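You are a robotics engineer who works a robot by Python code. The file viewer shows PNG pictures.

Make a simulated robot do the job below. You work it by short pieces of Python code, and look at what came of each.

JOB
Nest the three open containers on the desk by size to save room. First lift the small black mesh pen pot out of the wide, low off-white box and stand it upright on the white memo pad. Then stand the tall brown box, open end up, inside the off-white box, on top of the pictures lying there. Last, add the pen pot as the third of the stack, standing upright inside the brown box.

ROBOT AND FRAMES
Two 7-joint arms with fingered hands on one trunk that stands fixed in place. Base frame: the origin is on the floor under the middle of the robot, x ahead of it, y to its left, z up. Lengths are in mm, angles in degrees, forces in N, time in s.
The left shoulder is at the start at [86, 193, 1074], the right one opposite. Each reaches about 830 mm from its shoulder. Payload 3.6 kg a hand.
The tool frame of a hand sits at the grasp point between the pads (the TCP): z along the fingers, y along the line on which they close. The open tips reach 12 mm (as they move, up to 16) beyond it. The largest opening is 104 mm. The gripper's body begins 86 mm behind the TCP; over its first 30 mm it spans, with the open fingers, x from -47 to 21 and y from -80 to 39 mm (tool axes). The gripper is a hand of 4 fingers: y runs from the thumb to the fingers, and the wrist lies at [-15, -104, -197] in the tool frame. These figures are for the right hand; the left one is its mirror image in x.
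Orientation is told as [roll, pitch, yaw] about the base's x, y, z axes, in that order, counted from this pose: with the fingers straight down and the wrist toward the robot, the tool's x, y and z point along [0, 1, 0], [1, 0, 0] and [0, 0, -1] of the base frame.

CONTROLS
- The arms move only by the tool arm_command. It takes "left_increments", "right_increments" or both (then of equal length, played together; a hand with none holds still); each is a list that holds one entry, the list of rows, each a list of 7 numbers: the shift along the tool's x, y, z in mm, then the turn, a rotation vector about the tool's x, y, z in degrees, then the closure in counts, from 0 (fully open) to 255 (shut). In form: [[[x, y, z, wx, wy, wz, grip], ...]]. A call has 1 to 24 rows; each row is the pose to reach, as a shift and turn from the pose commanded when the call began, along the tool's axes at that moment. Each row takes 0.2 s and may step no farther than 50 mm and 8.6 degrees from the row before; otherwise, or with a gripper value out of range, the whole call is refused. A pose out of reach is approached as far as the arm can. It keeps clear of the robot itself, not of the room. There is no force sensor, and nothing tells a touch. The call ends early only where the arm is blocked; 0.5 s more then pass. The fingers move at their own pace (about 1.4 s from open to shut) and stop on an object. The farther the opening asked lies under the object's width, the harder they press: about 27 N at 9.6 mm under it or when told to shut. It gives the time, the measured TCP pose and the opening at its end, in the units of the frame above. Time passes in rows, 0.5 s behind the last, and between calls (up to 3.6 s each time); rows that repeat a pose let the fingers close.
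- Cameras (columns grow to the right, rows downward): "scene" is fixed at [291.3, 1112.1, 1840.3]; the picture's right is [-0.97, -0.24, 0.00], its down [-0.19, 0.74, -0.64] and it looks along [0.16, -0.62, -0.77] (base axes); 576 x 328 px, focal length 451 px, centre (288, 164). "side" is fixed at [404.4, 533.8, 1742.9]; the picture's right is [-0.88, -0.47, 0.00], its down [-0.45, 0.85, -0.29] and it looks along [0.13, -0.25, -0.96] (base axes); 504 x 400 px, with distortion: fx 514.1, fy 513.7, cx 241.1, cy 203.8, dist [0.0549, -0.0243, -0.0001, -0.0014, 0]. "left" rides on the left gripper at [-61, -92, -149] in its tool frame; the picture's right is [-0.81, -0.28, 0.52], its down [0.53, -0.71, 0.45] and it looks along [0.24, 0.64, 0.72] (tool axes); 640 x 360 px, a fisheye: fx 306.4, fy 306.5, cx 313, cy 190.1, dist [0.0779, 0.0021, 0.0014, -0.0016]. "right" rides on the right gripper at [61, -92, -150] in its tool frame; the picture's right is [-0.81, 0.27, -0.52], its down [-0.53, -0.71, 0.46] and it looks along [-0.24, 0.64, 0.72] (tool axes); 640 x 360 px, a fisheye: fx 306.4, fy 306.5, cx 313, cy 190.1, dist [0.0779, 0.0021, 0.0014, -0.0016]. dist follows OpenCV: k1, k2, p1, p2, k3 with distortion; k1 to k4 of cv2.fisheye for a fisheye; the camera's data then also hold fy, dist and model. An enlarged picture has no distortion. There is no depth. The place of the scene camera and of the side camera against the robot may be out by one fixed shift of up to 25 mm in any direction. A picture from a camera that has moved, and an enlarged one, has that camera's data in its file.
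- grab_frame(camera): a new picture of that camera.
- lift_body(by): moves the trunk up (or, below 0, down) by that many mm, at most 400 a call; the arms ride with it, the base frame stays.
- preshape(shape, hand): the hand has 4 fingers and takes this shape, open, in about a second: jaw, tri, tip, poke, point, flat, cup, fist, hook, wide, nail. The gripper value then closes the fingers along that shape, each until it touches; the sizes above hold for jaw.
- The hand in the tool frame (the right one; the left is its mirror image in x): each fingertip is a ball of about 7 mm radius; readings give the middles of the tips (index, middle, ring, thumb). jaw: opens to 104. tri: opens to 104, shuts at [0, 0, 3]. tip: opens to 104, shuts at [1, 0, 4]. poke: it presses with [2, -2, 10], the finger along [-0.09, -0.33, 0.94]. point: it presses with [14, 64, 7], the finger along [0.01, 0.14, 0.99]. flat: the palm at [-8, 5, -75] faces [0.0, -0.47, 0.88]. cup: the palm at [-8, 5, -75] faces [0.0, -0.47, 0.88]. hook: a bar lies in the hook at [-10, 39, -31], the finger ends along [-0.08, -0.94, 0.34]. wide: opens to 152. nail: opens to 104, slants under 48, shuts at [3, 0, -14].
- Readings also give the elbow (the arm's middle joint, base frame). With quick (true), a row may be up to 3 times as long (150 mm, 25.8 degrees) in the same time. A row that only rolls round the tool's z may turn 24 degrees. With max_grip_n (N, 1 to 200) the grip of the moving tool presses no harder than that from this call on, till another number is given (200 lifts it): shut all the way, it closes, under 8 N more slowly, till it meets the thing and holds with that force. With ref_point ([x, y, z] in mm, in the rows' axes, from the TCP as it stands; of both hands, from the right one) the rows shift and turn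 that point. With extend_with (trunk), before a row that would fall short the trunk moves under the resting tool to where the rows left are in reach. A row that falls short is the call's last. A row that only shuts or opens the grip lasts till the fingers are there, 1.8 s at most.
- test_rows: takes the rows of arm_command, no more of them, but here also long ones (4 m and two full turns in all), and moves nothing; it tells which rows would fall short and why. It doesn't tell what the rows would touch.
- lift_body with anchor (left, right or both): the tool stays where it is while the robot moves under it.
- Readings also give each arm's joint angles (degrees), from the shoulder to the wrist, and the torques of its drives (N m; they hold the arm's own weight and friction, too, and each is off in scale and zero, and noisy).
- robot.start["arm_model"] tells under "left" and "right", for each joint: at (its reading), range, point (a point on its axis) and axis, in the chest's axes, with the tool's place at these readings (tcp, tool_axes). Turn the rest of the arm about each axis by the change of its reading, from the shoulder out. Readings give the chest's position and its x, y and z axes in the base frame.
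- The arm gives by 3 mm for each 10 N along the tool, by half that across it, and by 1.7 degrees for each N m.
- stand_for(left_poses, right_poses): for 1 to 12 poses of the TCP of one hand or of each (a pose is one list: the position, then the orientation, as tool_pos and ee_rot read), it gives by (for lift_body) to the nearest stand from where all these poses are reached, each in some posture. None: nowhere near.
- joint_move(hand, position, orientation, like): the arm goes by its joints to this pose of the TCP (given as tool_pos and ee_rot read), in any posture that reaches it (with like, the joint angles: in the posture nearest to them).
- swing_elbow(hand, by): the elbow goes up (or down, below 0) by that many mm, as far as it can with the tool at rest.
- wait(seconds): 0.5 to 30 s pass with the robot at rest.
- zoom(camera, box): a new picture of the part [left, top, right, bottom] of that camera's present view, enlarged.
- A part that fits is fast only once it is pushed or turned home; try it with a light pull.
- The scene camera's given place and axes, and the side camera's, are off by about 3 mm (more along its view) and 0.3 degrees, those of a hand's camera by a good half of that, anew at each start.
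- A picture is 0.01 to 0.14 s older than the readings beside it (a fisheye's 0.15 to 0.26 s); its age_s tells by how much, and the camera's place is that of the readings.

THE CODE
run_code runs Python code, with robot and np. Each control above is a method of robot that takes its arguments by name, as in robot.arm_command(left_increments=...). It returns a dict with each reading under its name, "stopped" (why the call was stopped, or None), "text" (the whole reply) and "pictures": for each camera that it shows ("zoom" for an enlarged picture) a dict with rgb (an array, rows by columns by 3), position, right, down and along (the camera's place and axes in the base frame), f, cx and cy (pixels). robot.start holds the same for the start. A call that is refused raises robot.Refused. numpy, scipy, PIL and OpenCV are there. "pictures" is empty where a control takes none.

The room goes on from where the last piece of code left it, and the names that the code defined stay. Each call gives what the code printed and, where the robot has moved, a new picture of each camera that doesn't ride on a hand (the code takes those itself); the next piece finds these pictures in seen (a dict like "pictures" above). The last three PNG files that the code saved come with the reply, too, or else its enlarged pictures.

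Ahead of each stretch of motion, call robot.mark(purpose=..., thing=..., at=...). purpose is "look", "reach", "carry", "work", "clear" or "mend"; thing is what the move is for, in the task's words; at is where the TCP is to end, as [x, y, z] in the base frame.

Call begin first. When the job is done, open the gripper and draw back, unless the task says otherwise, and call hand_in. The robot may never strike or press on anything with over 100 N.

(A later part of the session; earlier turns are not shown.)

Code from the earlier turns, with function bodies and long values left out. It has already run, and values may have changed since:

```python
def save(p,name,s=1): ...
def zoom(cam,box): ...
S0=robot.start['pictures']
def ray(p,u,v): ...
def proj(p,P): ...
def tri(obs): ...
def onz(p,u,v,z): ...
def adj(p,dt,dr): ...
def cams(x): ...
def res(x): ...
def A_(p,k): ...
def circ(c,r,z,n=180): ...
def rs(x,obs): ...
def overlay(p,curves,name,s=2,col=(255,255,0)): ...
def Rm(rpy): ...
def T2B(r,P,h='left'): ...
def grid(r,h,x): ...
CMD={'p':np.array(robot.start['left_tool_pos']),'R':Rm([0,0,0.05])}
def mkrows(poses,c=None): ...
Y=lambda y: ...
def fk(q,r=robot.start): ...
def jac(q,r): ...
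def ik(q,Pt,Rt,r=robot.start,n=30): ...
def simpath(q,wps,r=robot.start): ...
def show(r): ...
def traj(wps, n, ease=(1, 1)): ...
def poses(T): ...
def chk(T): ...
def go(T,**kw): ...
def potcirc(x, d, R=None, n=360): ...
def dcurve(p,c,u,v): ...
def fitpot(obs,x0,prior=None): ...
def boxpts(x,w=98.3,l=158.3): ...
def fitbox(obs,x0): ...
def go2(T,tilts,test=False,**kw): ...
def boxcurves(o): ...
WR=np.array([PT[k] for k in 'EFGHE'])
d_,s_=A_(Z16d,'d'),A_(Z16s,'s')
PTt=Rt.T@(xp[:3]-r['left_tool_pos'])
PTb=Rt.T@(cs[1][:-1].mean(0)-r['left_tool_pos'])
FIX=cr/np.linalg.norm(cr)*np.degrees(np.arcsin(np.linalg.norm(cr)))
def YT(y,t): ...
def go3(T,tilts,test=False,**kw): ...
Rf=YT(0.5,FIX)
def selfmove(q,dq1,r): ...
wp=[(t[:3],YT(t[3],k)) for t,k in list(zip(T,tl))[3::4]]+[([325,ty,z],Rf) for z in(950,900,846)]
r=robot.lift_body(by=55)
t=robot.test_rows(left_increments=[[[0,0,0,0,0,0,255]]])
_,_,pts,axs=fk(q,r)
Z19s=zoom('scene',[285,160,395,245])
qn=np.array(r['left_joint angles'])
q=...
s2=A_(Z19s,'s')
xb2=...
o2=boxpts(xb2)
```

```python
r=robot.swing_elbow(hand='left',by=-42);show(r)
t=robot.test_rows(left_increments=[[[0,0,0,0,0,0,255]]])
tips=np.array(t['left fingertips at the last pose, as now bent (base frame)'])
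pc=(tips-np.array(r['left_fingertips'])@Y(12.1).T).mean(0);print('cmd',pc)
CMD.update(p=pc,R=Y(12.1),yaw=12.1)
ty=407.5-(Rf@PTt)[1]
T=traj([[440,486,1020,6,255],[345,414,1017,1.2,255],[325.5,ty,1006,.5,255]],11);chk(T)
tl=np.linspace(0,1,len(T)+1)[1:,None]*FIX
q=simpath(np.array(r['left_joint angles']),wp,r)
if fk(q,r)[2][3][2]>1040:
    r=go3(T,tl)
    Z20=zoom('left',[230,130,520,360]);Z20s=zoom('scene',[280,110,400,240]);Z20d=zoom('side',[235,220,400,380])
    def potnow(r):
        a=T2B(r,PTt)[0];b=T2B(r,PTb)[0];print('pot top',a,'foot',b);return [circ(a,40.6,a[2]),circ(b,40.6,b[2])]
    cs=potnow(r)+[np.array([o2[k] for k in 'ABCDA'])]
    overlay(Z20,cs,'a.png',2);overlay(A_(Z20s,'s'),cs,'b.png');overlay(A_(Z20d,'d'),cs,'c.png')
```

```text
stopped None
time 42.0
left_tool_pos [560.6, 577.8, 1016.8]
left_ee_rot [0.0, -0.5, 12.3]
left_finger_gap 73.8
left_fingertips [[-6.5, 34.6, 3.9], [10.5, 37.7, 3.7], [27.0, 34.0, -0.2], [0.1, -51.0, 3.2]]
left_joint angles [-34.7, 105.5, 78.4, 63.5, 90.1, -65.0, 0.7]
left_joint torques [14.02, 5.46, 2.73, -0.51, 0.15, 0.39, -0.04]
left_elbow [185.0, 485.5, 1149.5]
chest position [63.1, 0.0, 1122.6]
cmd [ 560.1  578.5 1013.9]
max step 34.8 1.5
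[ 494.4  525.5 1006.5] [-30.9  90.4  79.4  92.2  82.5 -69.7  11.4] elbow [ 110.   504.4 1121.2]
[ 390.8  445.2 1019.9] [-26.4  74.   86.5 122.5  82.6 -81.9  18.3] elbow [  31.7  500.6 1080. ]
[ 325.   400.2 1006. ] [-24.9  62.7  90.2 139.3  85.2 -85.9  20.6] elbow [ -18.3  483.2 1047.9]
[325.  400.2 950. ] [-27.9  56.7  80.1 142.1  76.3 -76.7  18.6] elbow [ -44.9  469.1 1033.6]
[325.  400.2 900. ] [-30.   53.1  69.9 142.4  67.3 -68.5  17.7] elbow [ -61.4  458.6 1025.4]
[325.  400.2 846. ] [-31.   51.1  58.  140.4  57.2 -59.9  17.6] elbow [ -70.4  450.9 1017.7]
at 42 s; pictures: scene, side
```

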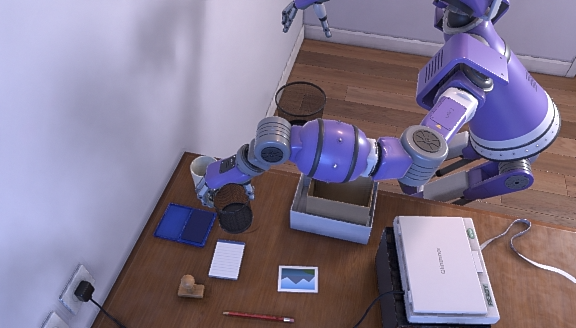

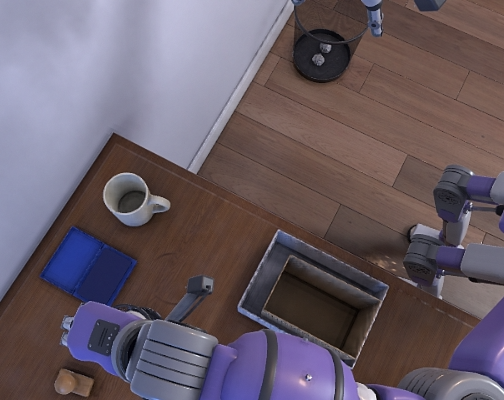

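```python
r=go3(T,tl)
Z20=zoom('left',[230,130,520,360]);Z20s=zoom('scene',[280,110,400,240]);Z20d=zoom('side',[235,220,400,380])
def potnow(r):
    a=T2B(r,PTt)[0];b=T2B(r,PTb)[0];print('pot top',a,'foot',b);return [circ(a,40.6,a[2]),circ(b,40.6,b[2])]
cs=potnow(r)+[np.array([o2[k] for k in 'ABCDA'])]
overlay(Z20,cs,'a.png',2);overlay(A_(Z20s,'s'),cs,'b.png');overlay(A_(Z20d,'d'),cs,'c.png')
q=simpath(np.array(r['left_joint angles']),wp[-3:],r)
```

```text
stopped None
time 44.6
left_tool_pos [324.6, 399.1, 1006.4]
left_ee_rot [3.6, -1.9, 0.6]
left_finger_gap 73.9
left_fingertips [[-6.5, 34.6, 3.9], [10.5, 37.7, 3.7], [28.1, 32.9, 0.9], [0.1, -51.0, 3.2]]
left_joint angles [-25.8, 63.3, 92.6, 139.2, 86.3, -86.3, 21.1]
left_joint torques [2.18, 6.7, 6.0, -1.37, -0.31, 0.68, 0.08]
left_elbow [-16.0, 481.9, 1043.3]
chest position [63.3, 0.2, 1114.4]
pot top [ 316.6  406.8 1013. ] foot [316.6 407.1 918.7]
[325.  400.2 950. ] [-28.7  57.5  82.7 141.8  77.9 -77.2  19.1] elbow [ -43.3  471.6 1031.2]
[325.  400.2 900. ] [-31.   53.9  72.5 142.5  68.9 -68.8  18.2] elbow [ -60.3  461.2 1023.4]
[325.  400.2 846. ] [-32.1  51.8  60.5 140.9  58.6 -60.1  18.3] elbow [ -69.8  453.8 1016.4]
at 45 s; pictures: scene, side, a.png, b.png, c.png
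```

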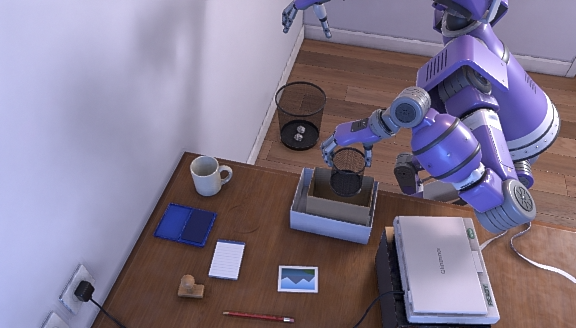

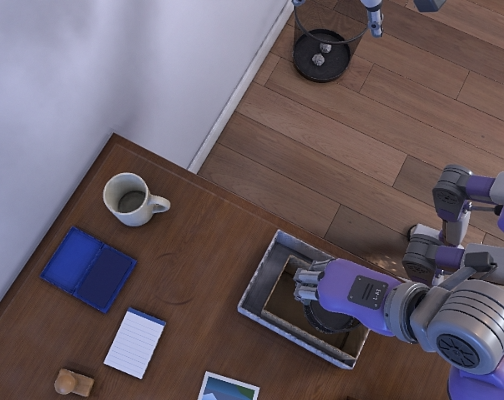

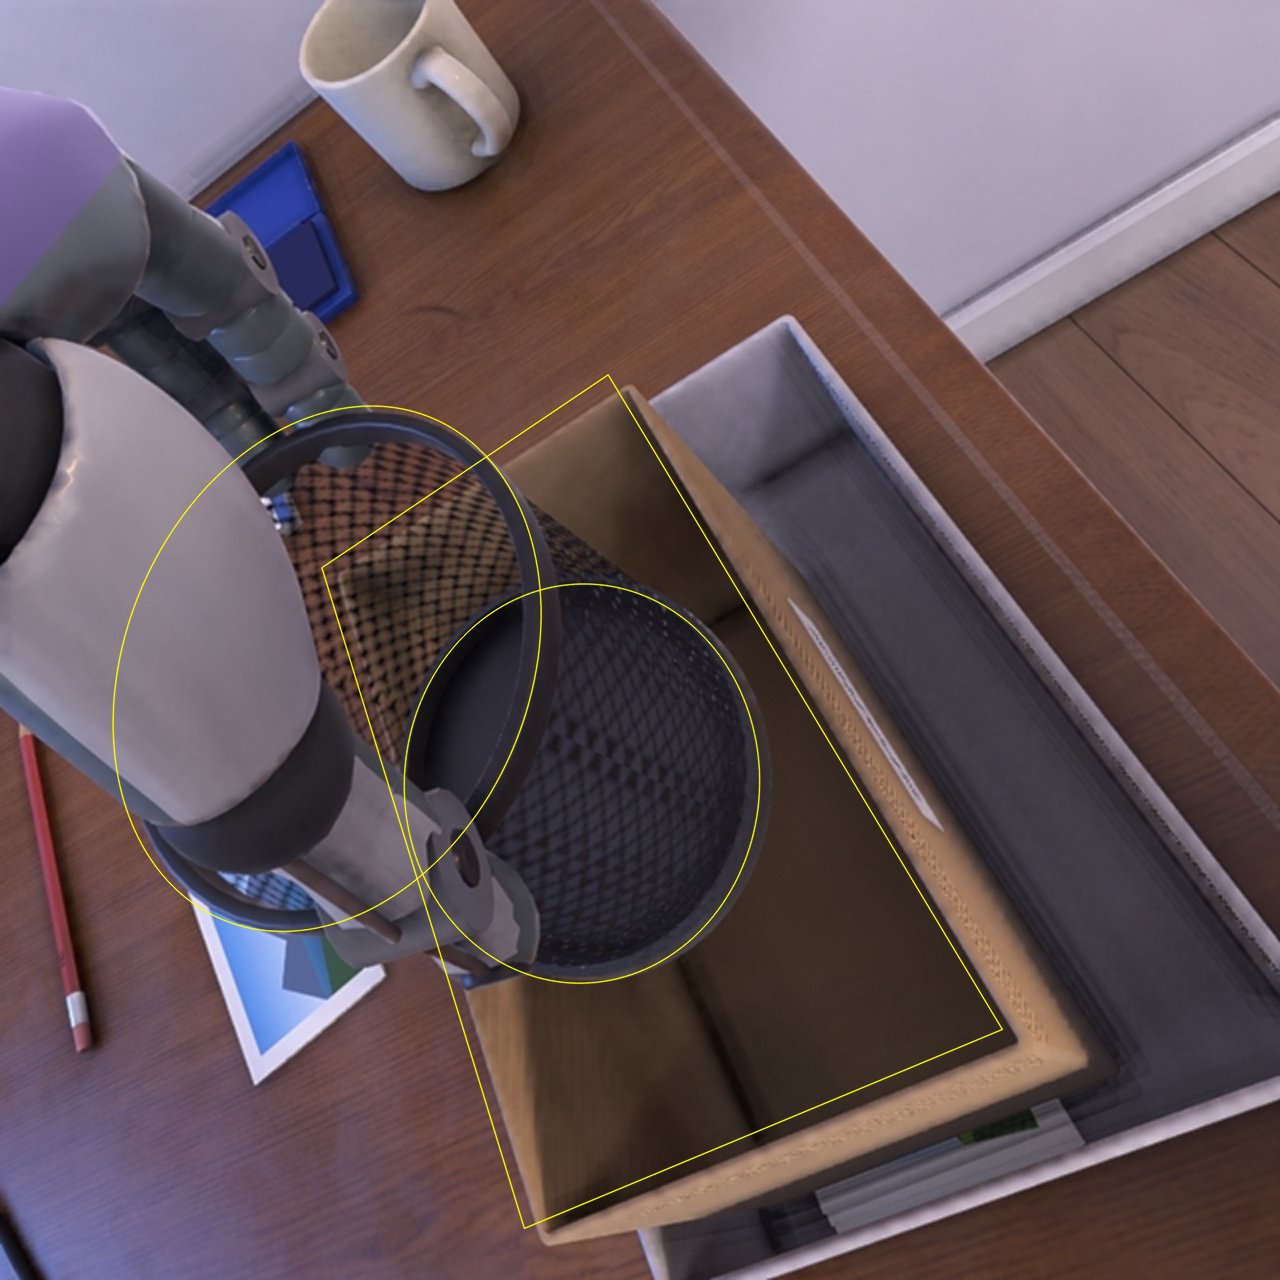

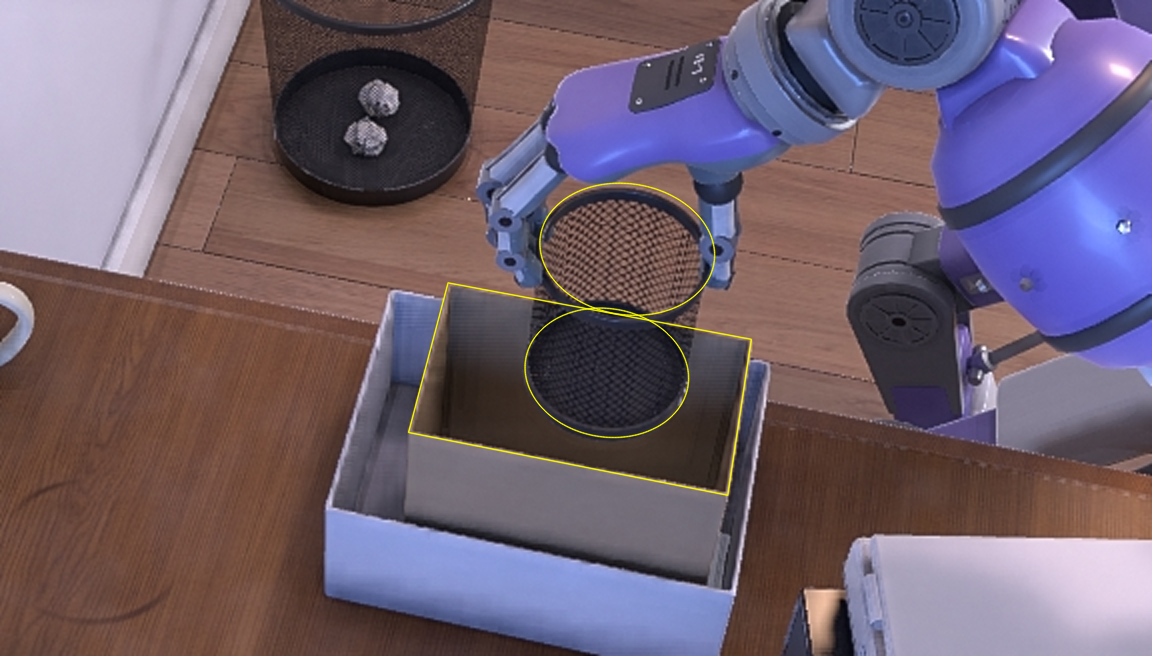

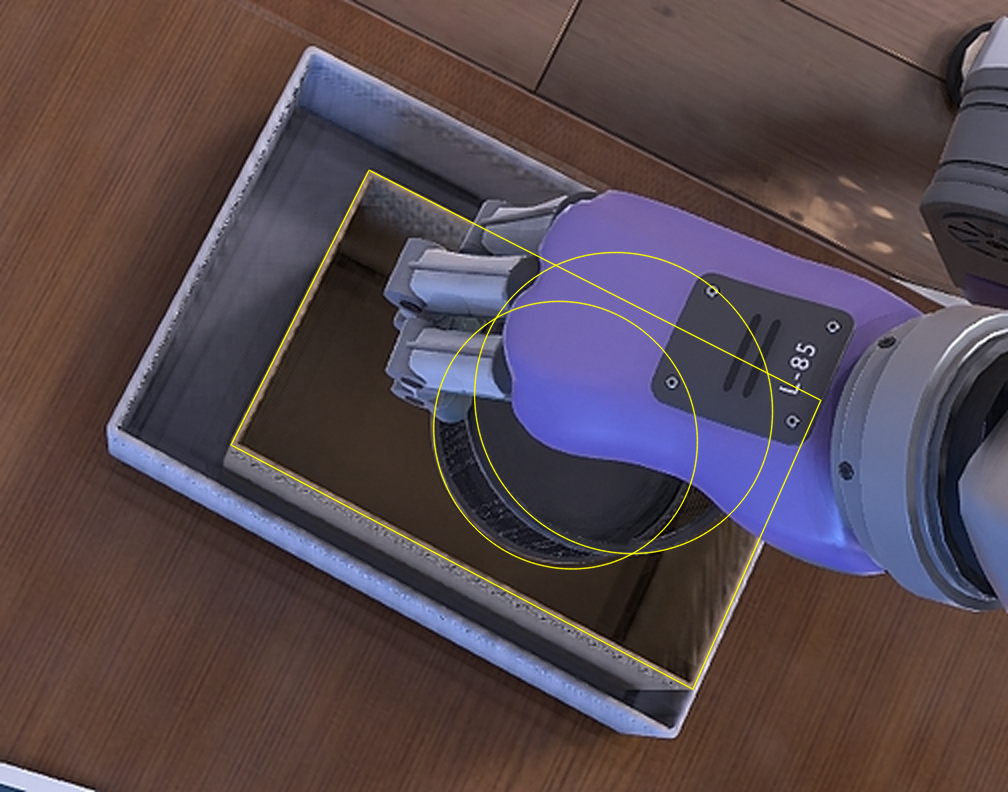

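```python
ty2=ty-0.3
T=np.array([[325.5,ty2,z,.5,255] for z in(1000,988,972,954,936,918,902)])
r=go3(T,FIX)
Z21=zoom('left',[200,110,520,360]);Z21s=zoom('scene',[280,130,400,245]);Z21d=zoom('side',[235,220,400,380])
cs=potnow(r)+[np.array([o2[k] for k in 'ABCDA'])]
overlay(Z21,cs,'a.png',2);overlay(A_(Z21s,'s'),cs,'b.png');save(Z21d,'c.png',2)
```

```text
stopped None
time 46.4
left_tool_pos [325.3, 400.1, 900.2]
left_ee_rot [3.5, -1.8, 0.5]
left_finger_gap 75.8
left_fingertips [[-5.6, 35.6, 3.4], [9.9, 37.7, 3.9], [28.0, 32.7, 1.0], [-0.6, -51.2, 4.1]]
left_joint angles [-29.8, 53.5, 72.1, 142.7, 68.8, -69.7, 18.0]
left_joint torques [-0.26, 5.14, 6.58, 0.65, -0.29, 0.75, 0.07]
left_elbow [-56.9, 460.4, 1020.2]
chest position [63.4, 0.3, 1114.4]
pot top [317.3 407.9 906.8] foot [317.2 408.  812.5]
at 46 s; pictures: scene, side, a.png, b.png, c.png
```

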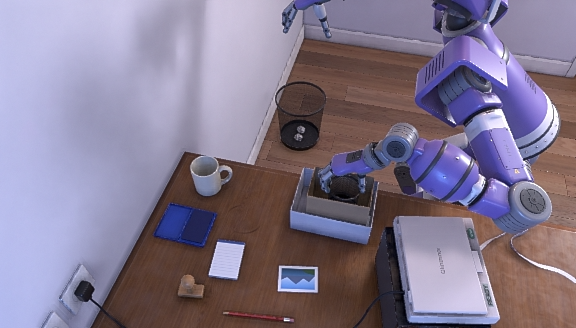

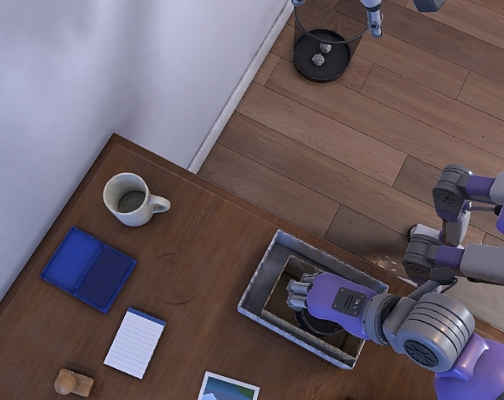

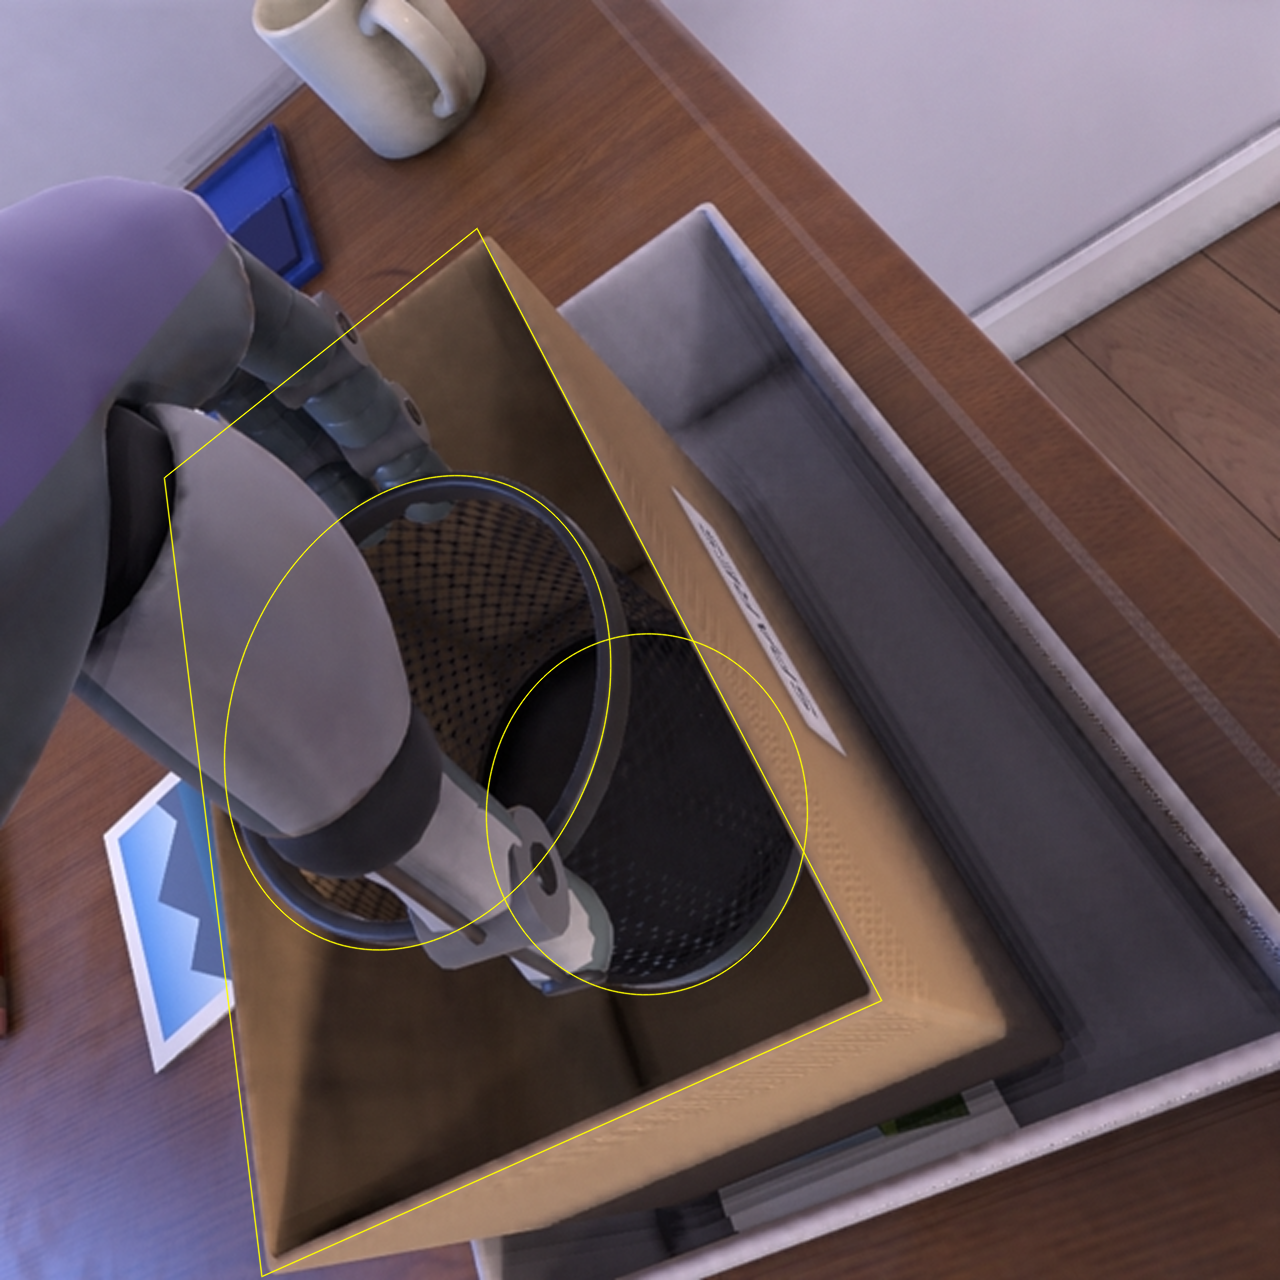

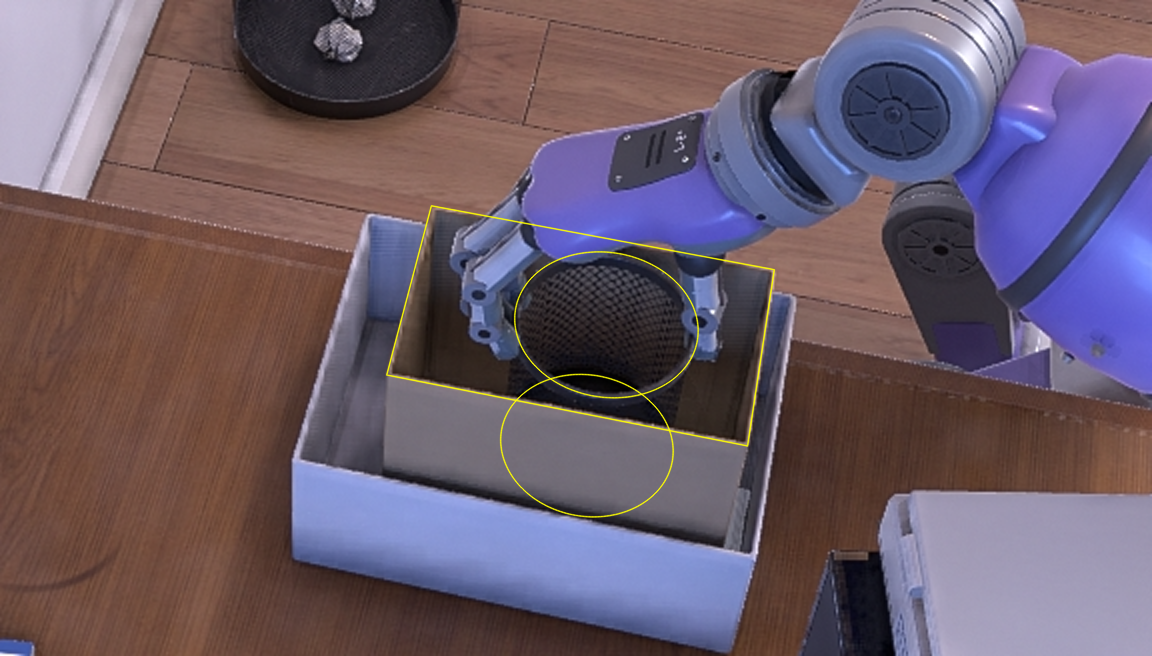

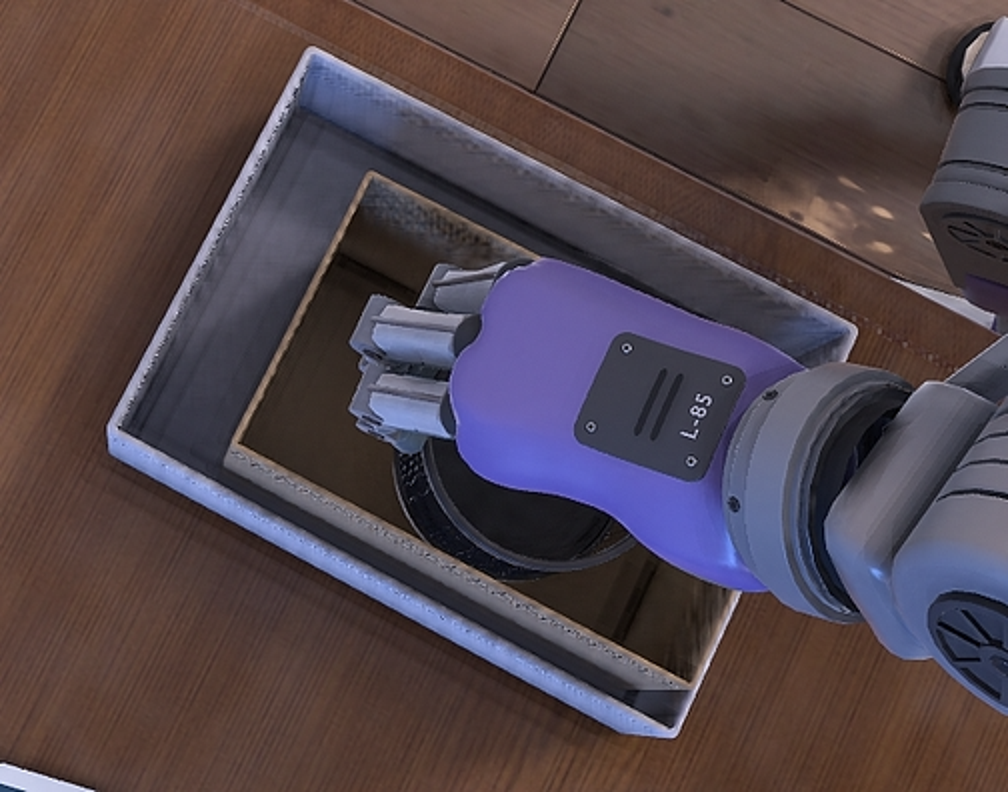

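```python
T=np.array([[325.5,ty2,z,.5,255] for z in(896,884,870,859,852,848,846)])
r=go3(T,FIX)
Z22=zoom('left',[200,110,520,360]);Z22s=zoom('scene',[280,130,400,245]);Z22d=zoom('side',[235,220,400,380])
cs=potnow(r)+[np.array([o2[k] for k in 'ABCDA'])]
overlay(Z22,cs,'a.png',2);overlay(A_(Z22s,'s'),cs,'b.png');save(Z22d,'c.png',2)
```

```text
stopped None
time 48.1
left_tool_pos [324.6, 400.2, 848.9]
left_ee_rot [3.6, -2.2, 0.4]
left_finger_gap 75.7
left_fingertips [[-4.9, 33.9, 4.9], [9.9, 37.7, 3.9], [28.0, 32.7, 1.0], [0.2, -51.7, 3.4]]
left_joint angles [-30.6, 51.0, 58.8, 140.9, 57.6, -60.8, 17.8]
left_joint torques [-2.96, 4.37, 2.92, 0.48, -0.1, -0.18, 0.01]
left_elbow [-70.6, 450.0, 1014.9]
chest position [62.7, -1.5, 1120.2]
pot top [316.6 408.  855.5] foot [317.1 408.2 761.2]
at 48 s; pictures: scene, side, a.png, b.png, c.png
```

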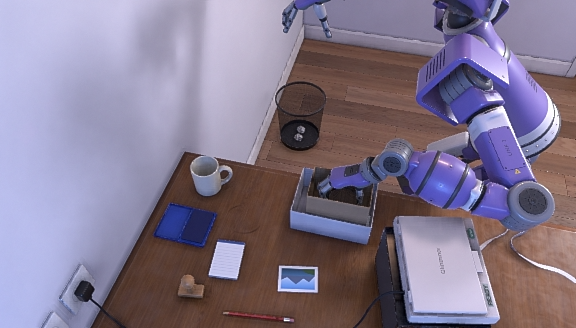

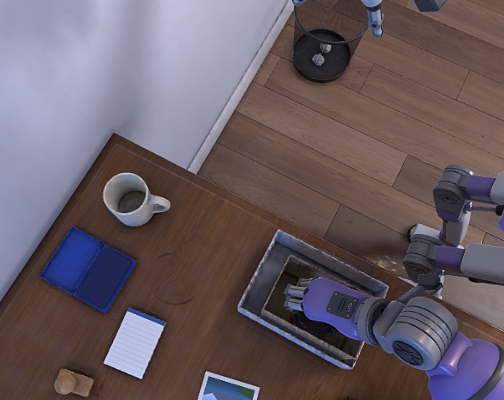

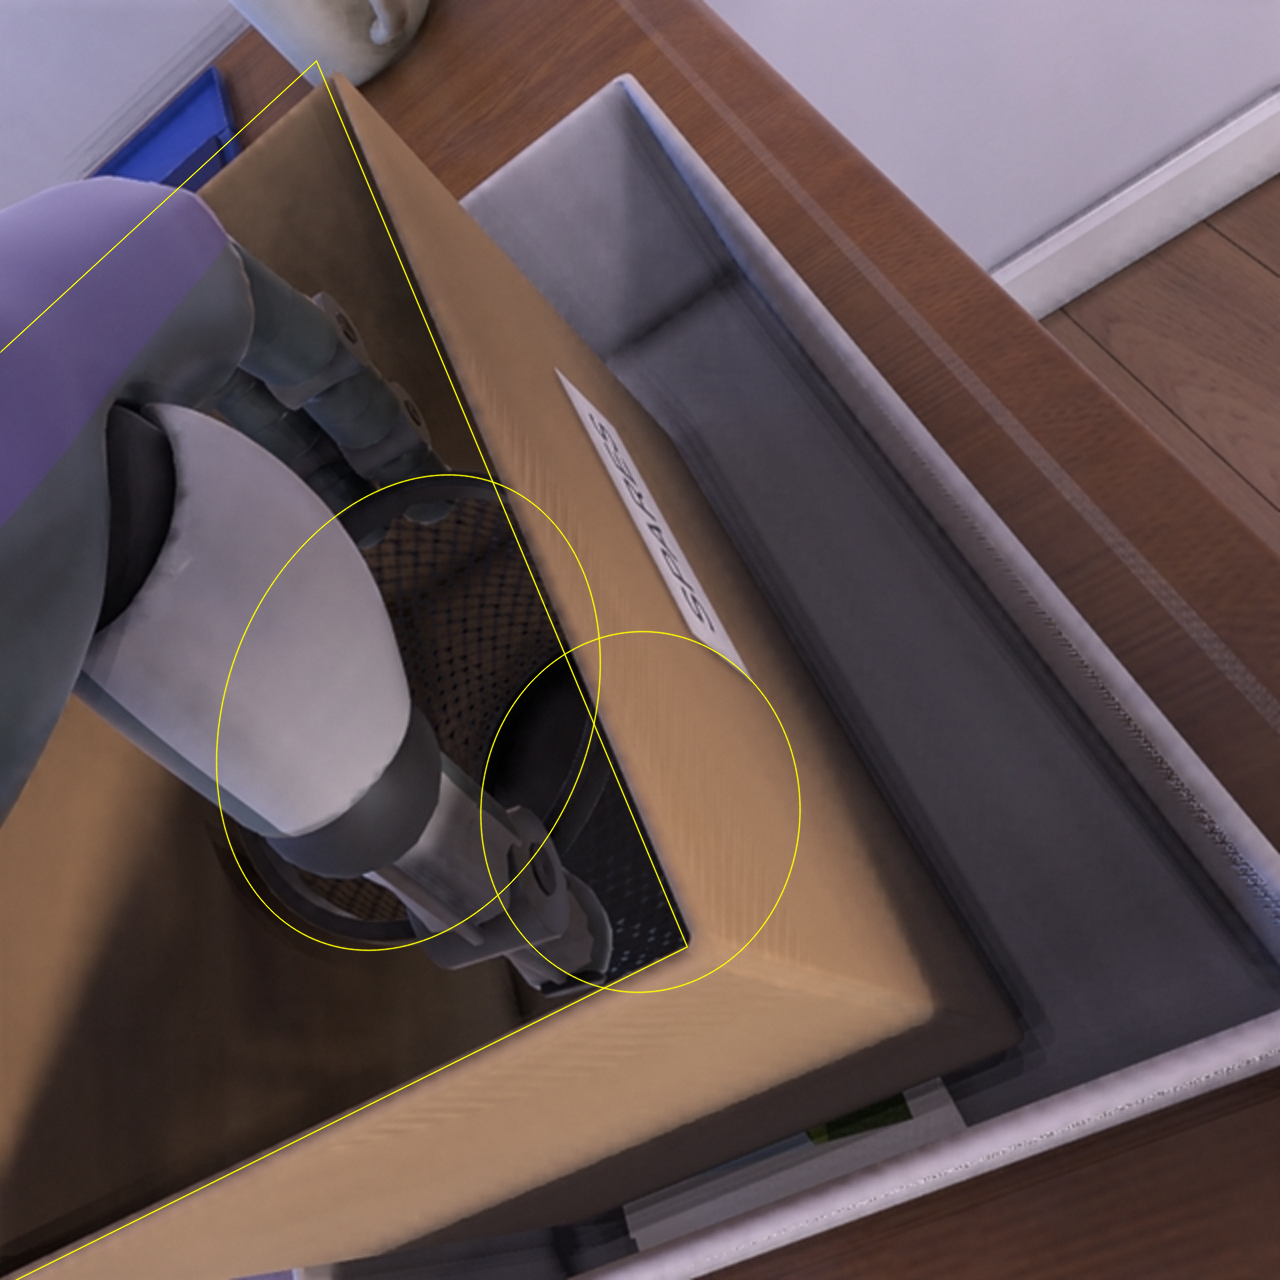

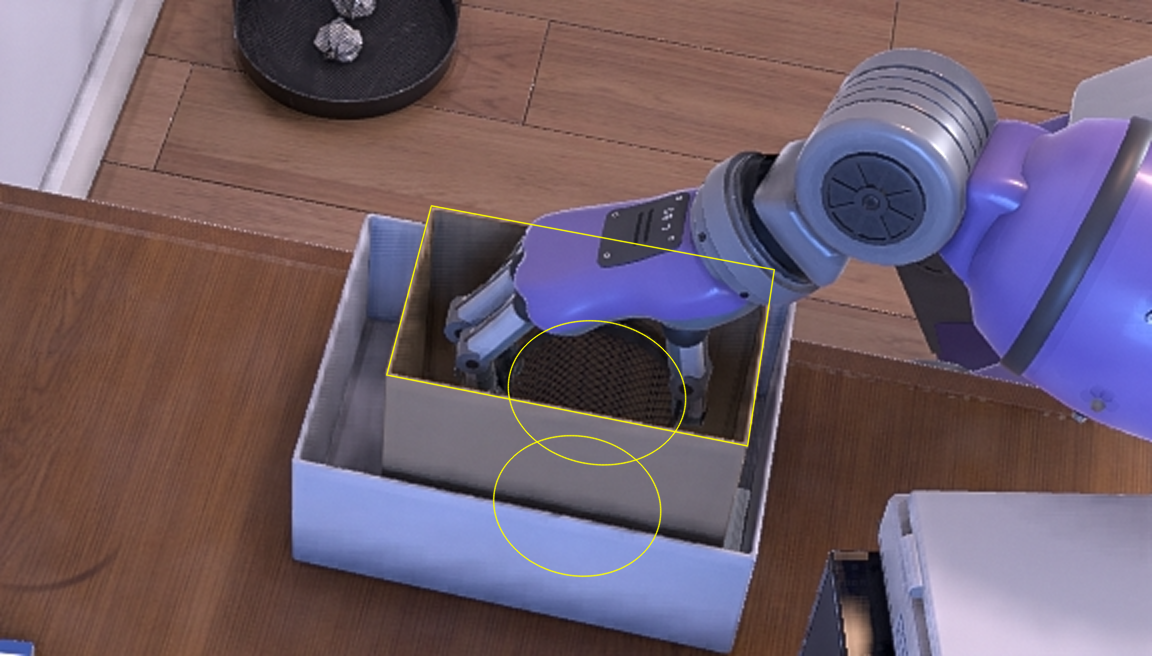

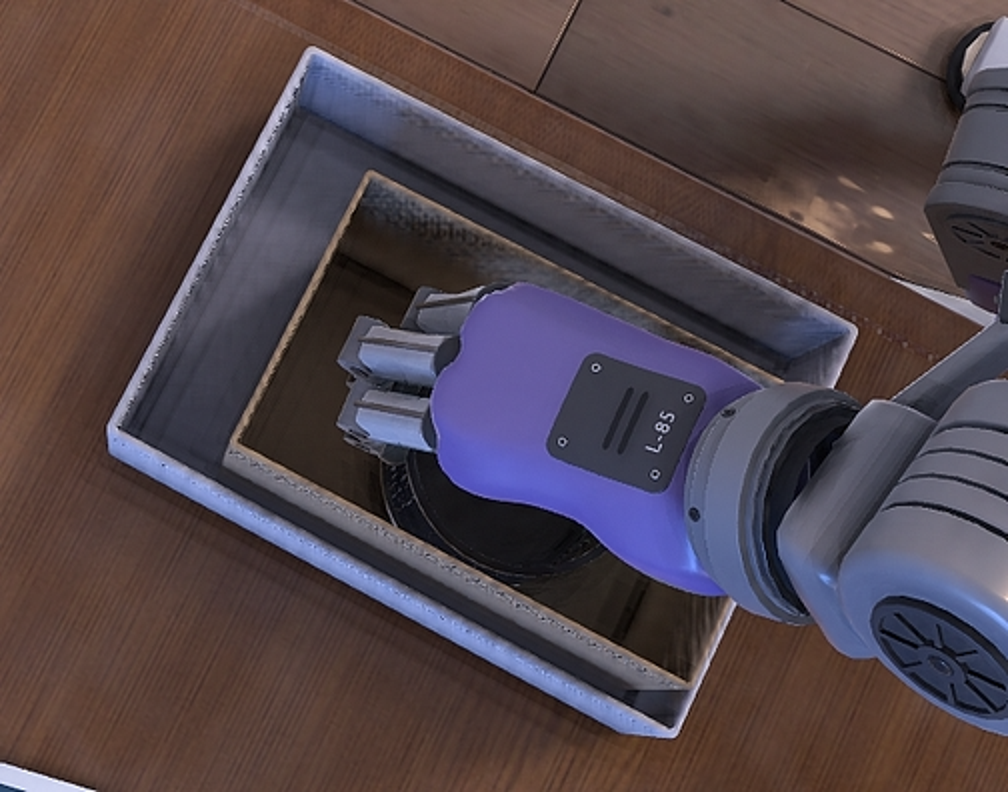

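```python
robot.mark(purpose='clear',thing='black mesh pen pot',at=[365,385,1030])
T=np.array([[325.5,ty2,846,.5,255*0+88]]+[[325.5,ty2,z,.5,88] for z in(853,866,886,910,936)]+[[329,ty2-1,964,.5,70],[338,ty2-4,991,.4,45],[351,390,1013,.3,20],[361,386,1026,.1,0],[365,385,1030,0,0]])
tl=np.array([1]*6+[.8,.55,.3,.1,0])[:,None]*FIX
r=go3(T,tl)
Z23=zoom('left',[260,130,560,360]);Z23s=zoom('scene',[280,150,400,250]);Z23d=zoom('side',[235,220,400,380])
cs=[np.array([o2[k] for k in 'ABCDA']),WR]
save(Z23,'a.png',2);overlay(A_(Z23s,'s'),cs,'b.png');save(Z23d,'c.png',2)
```

```text
stopped None
time 51.6
left_tool_pos [365.1, 384.1, 1030.8]
left_ee_rot [0.2, -0.3, 0.1]
left_finger_gap 149.1
left_fingertips [[-6.6, 82.8, -14.2], [10.4, 83.5, -12.9], [26.6, 82.3, -16.9], [-0.2, -83.2, -12.5]]
left_joint angles [-23.6, 74.5, 89.8, 131.7, 88.4, -87.1, 26.3]
left_joint torques [5.11, 6.56, 6.0, -0.96, -0.45, 0.76, 0.03]
left_elbow [38.0, 498.9, 1078.2]
chest position [63.2, 0.2, 1118.6]
at 52 s; pictures: scene, side, a.png, b.png, c.png
```

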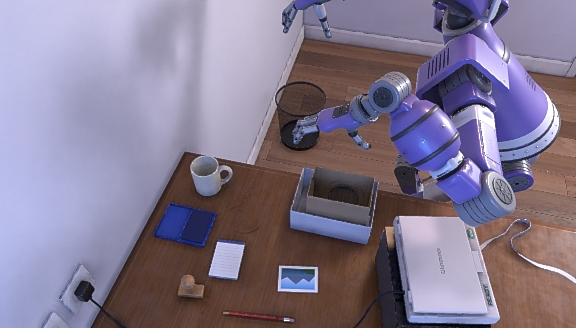

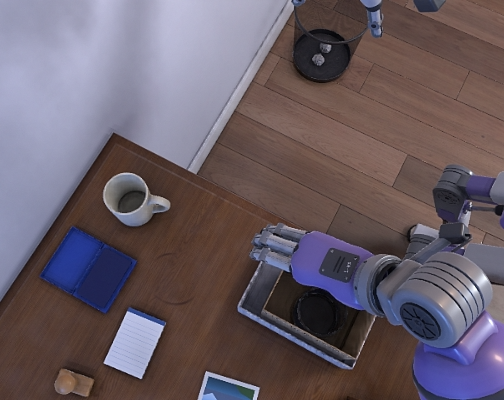

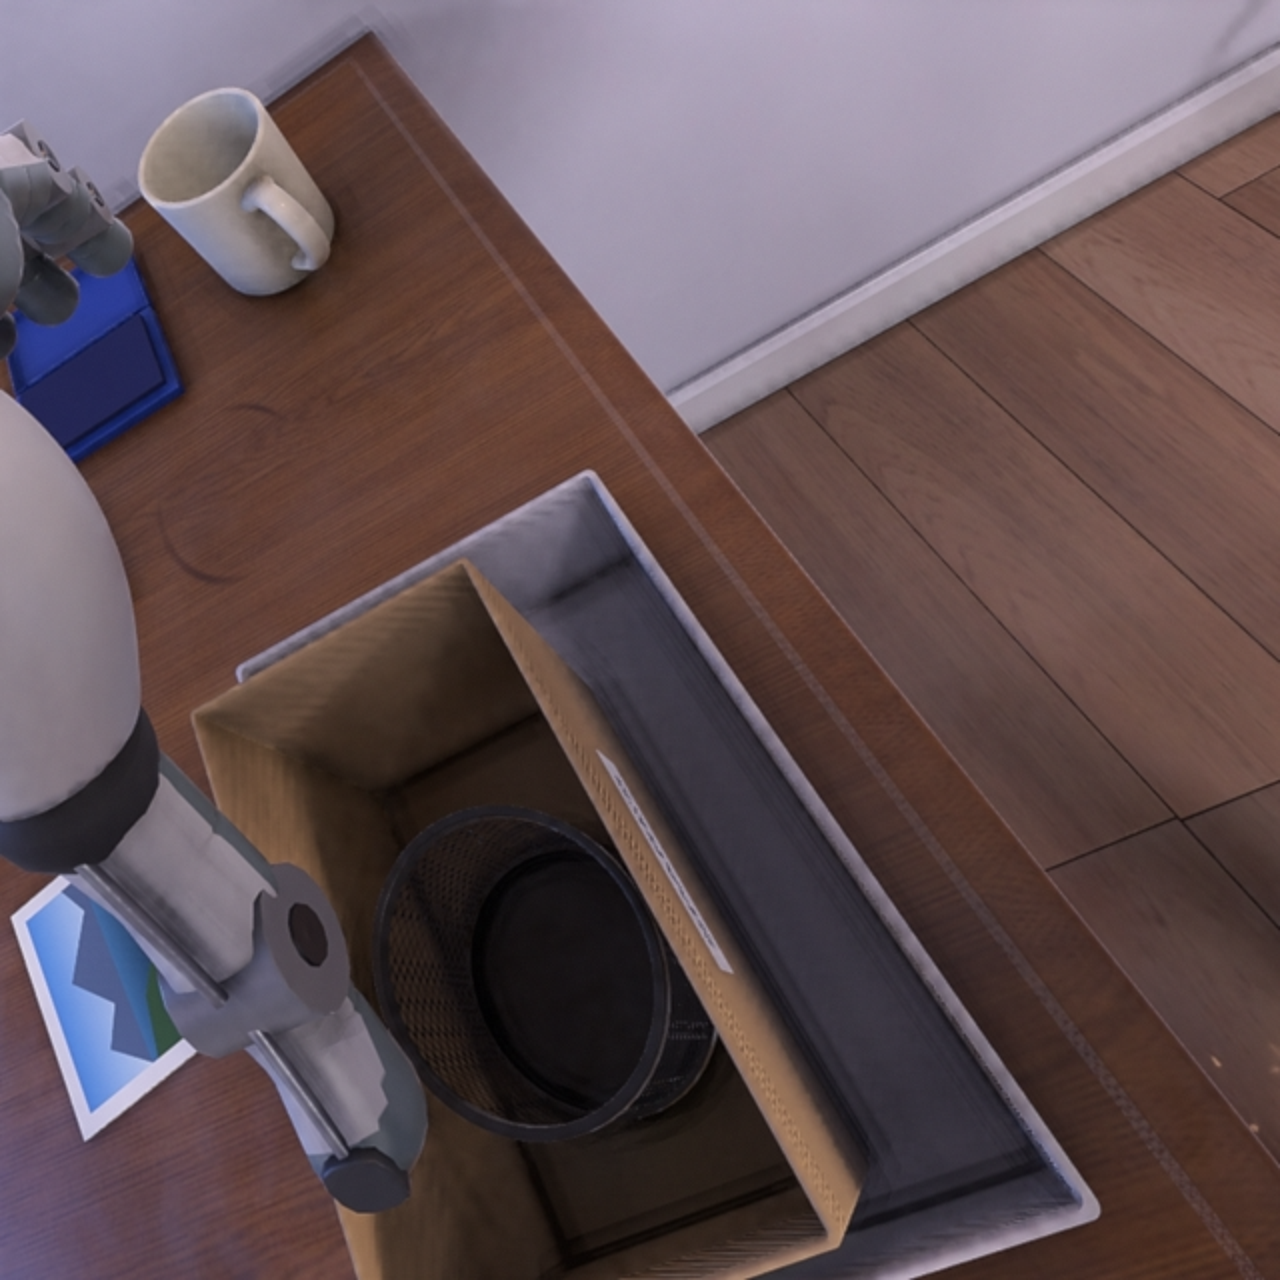

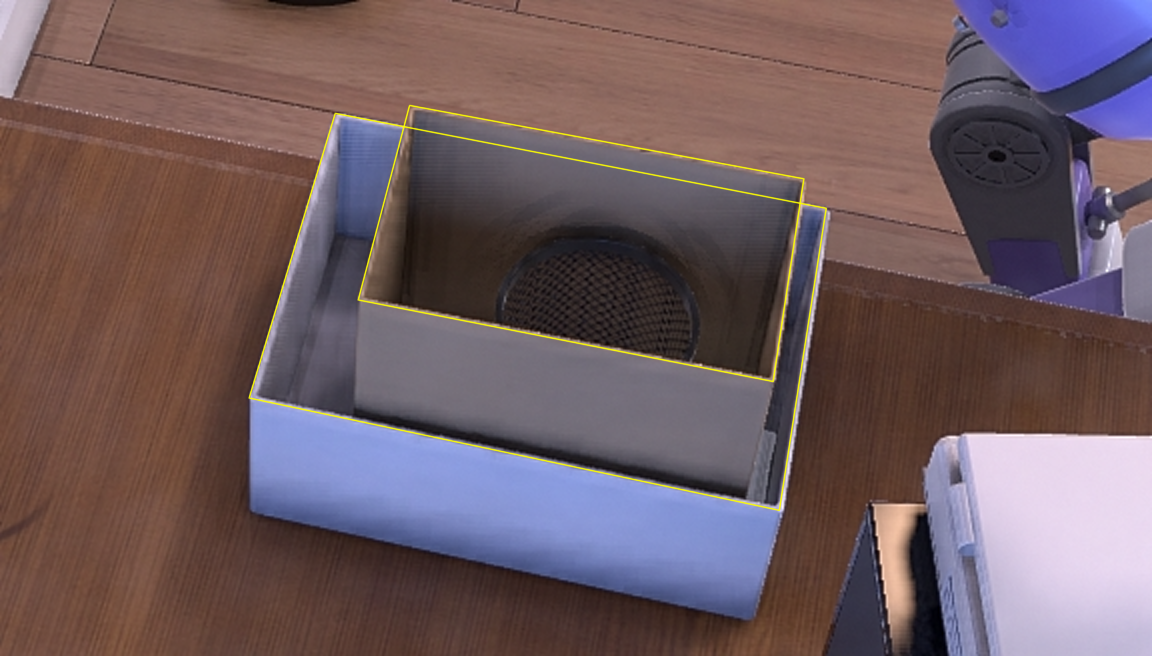

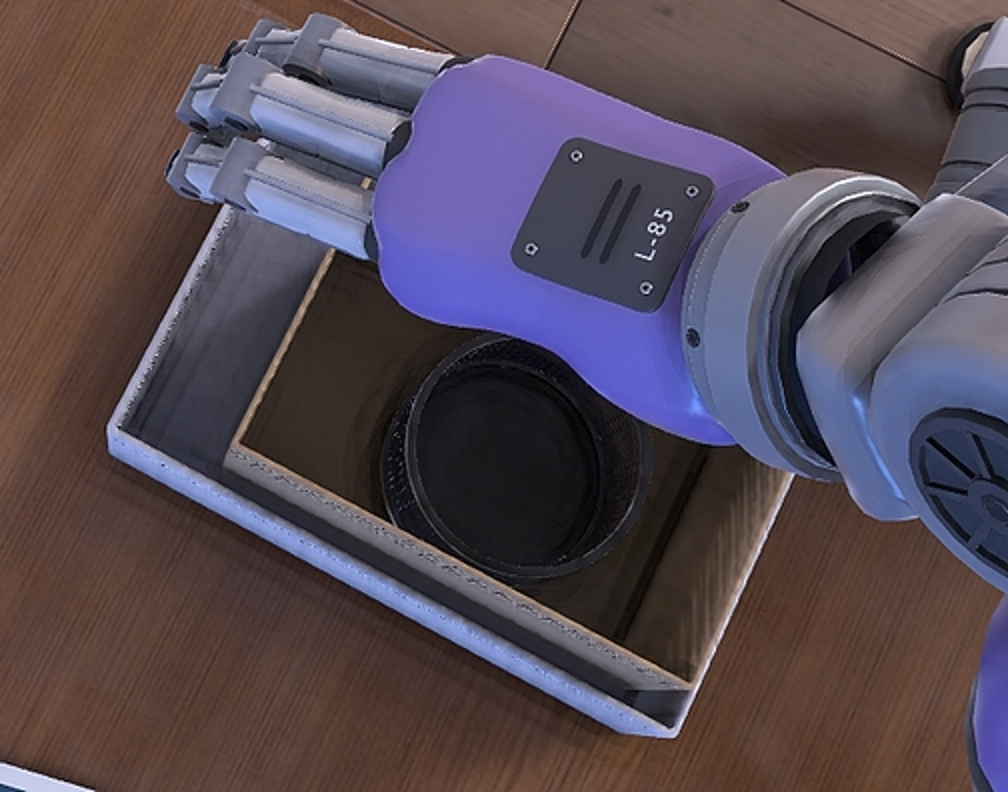

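```python
a=S0['scene']['rgb'];b=seen['scene']['rgb']
d=np.clip(np.abs(a.astype(int)-b.astype(int))*3,0,255).astype(np.uint8)
save(np.vstack([a[130:,130:],b[130:,130:],d[130:,130:]]),'a.png',2)
cs=[circ([317,407],40.6,855),circ([317,407],40.6,761)]
overlay(Z23,cs,'b.png',1.5)
```

```text
at 52 s; pictures: a.png, b.png
```

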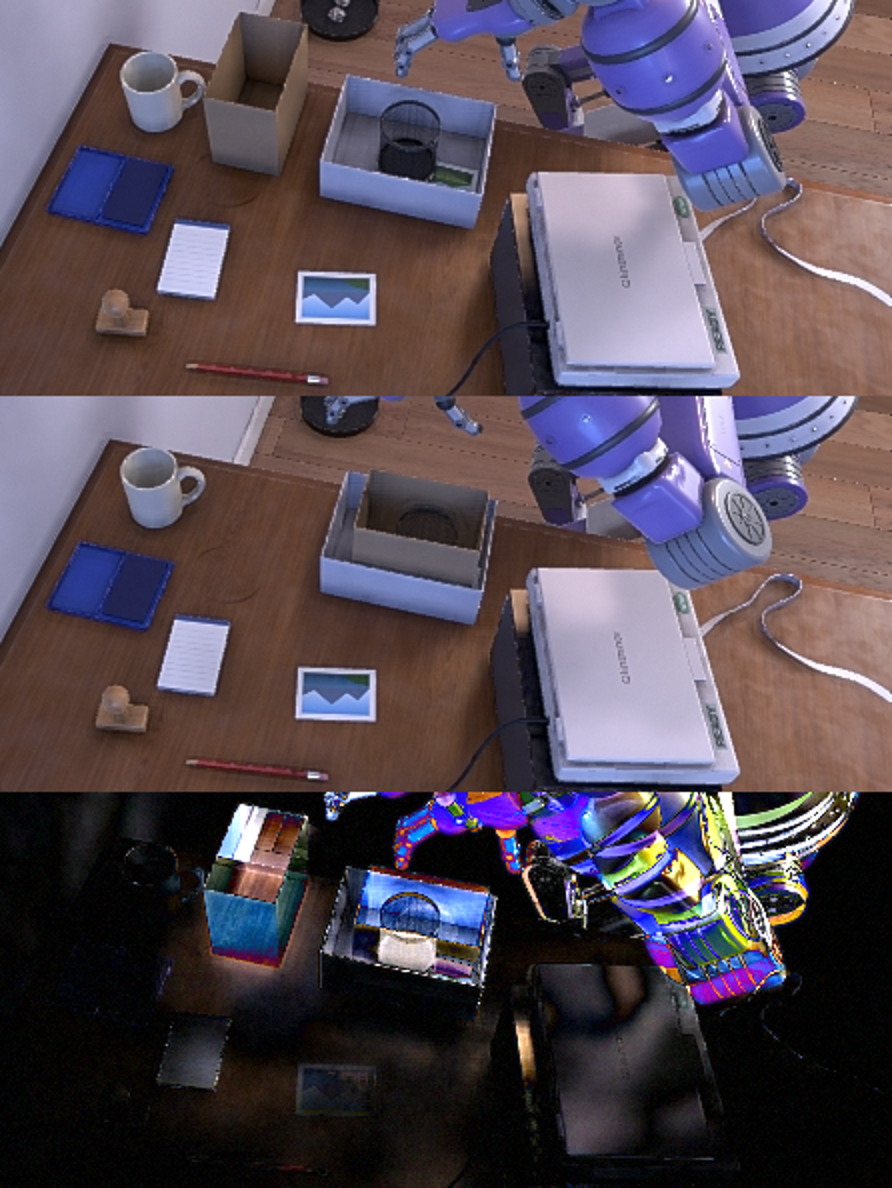

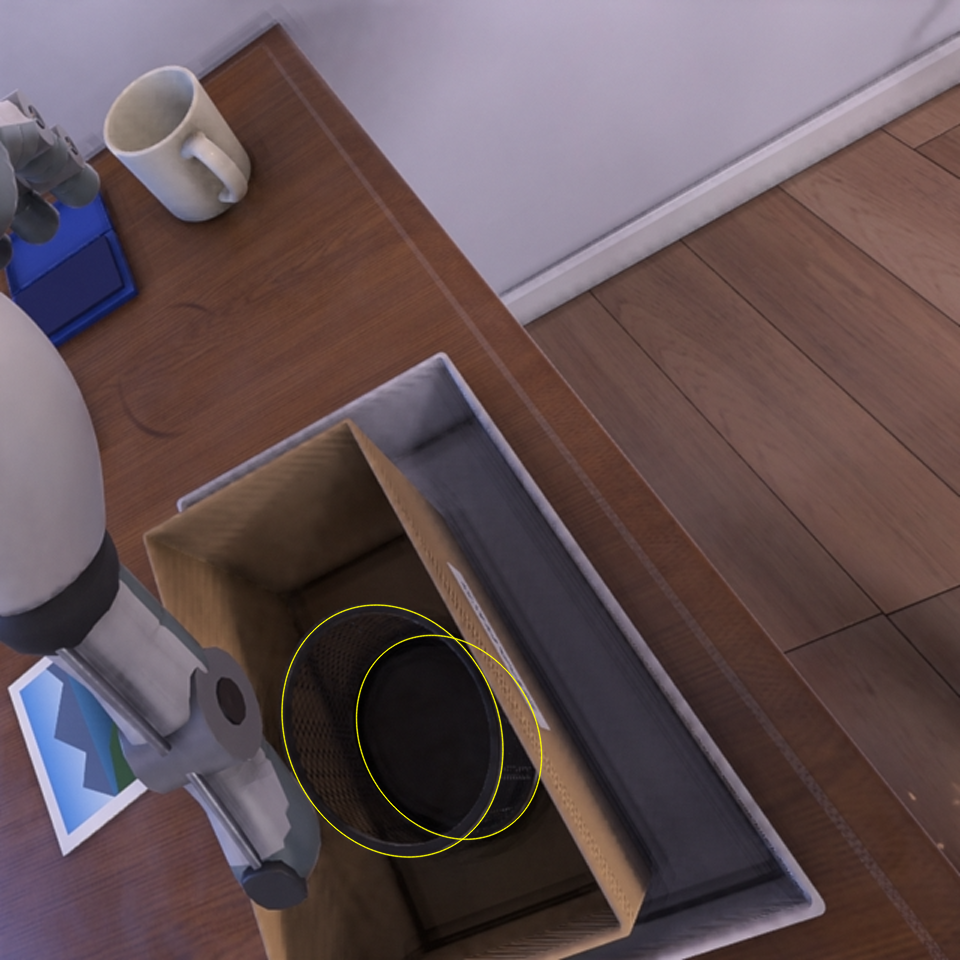

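Request:
hand_in()

```text
Handed in.
```

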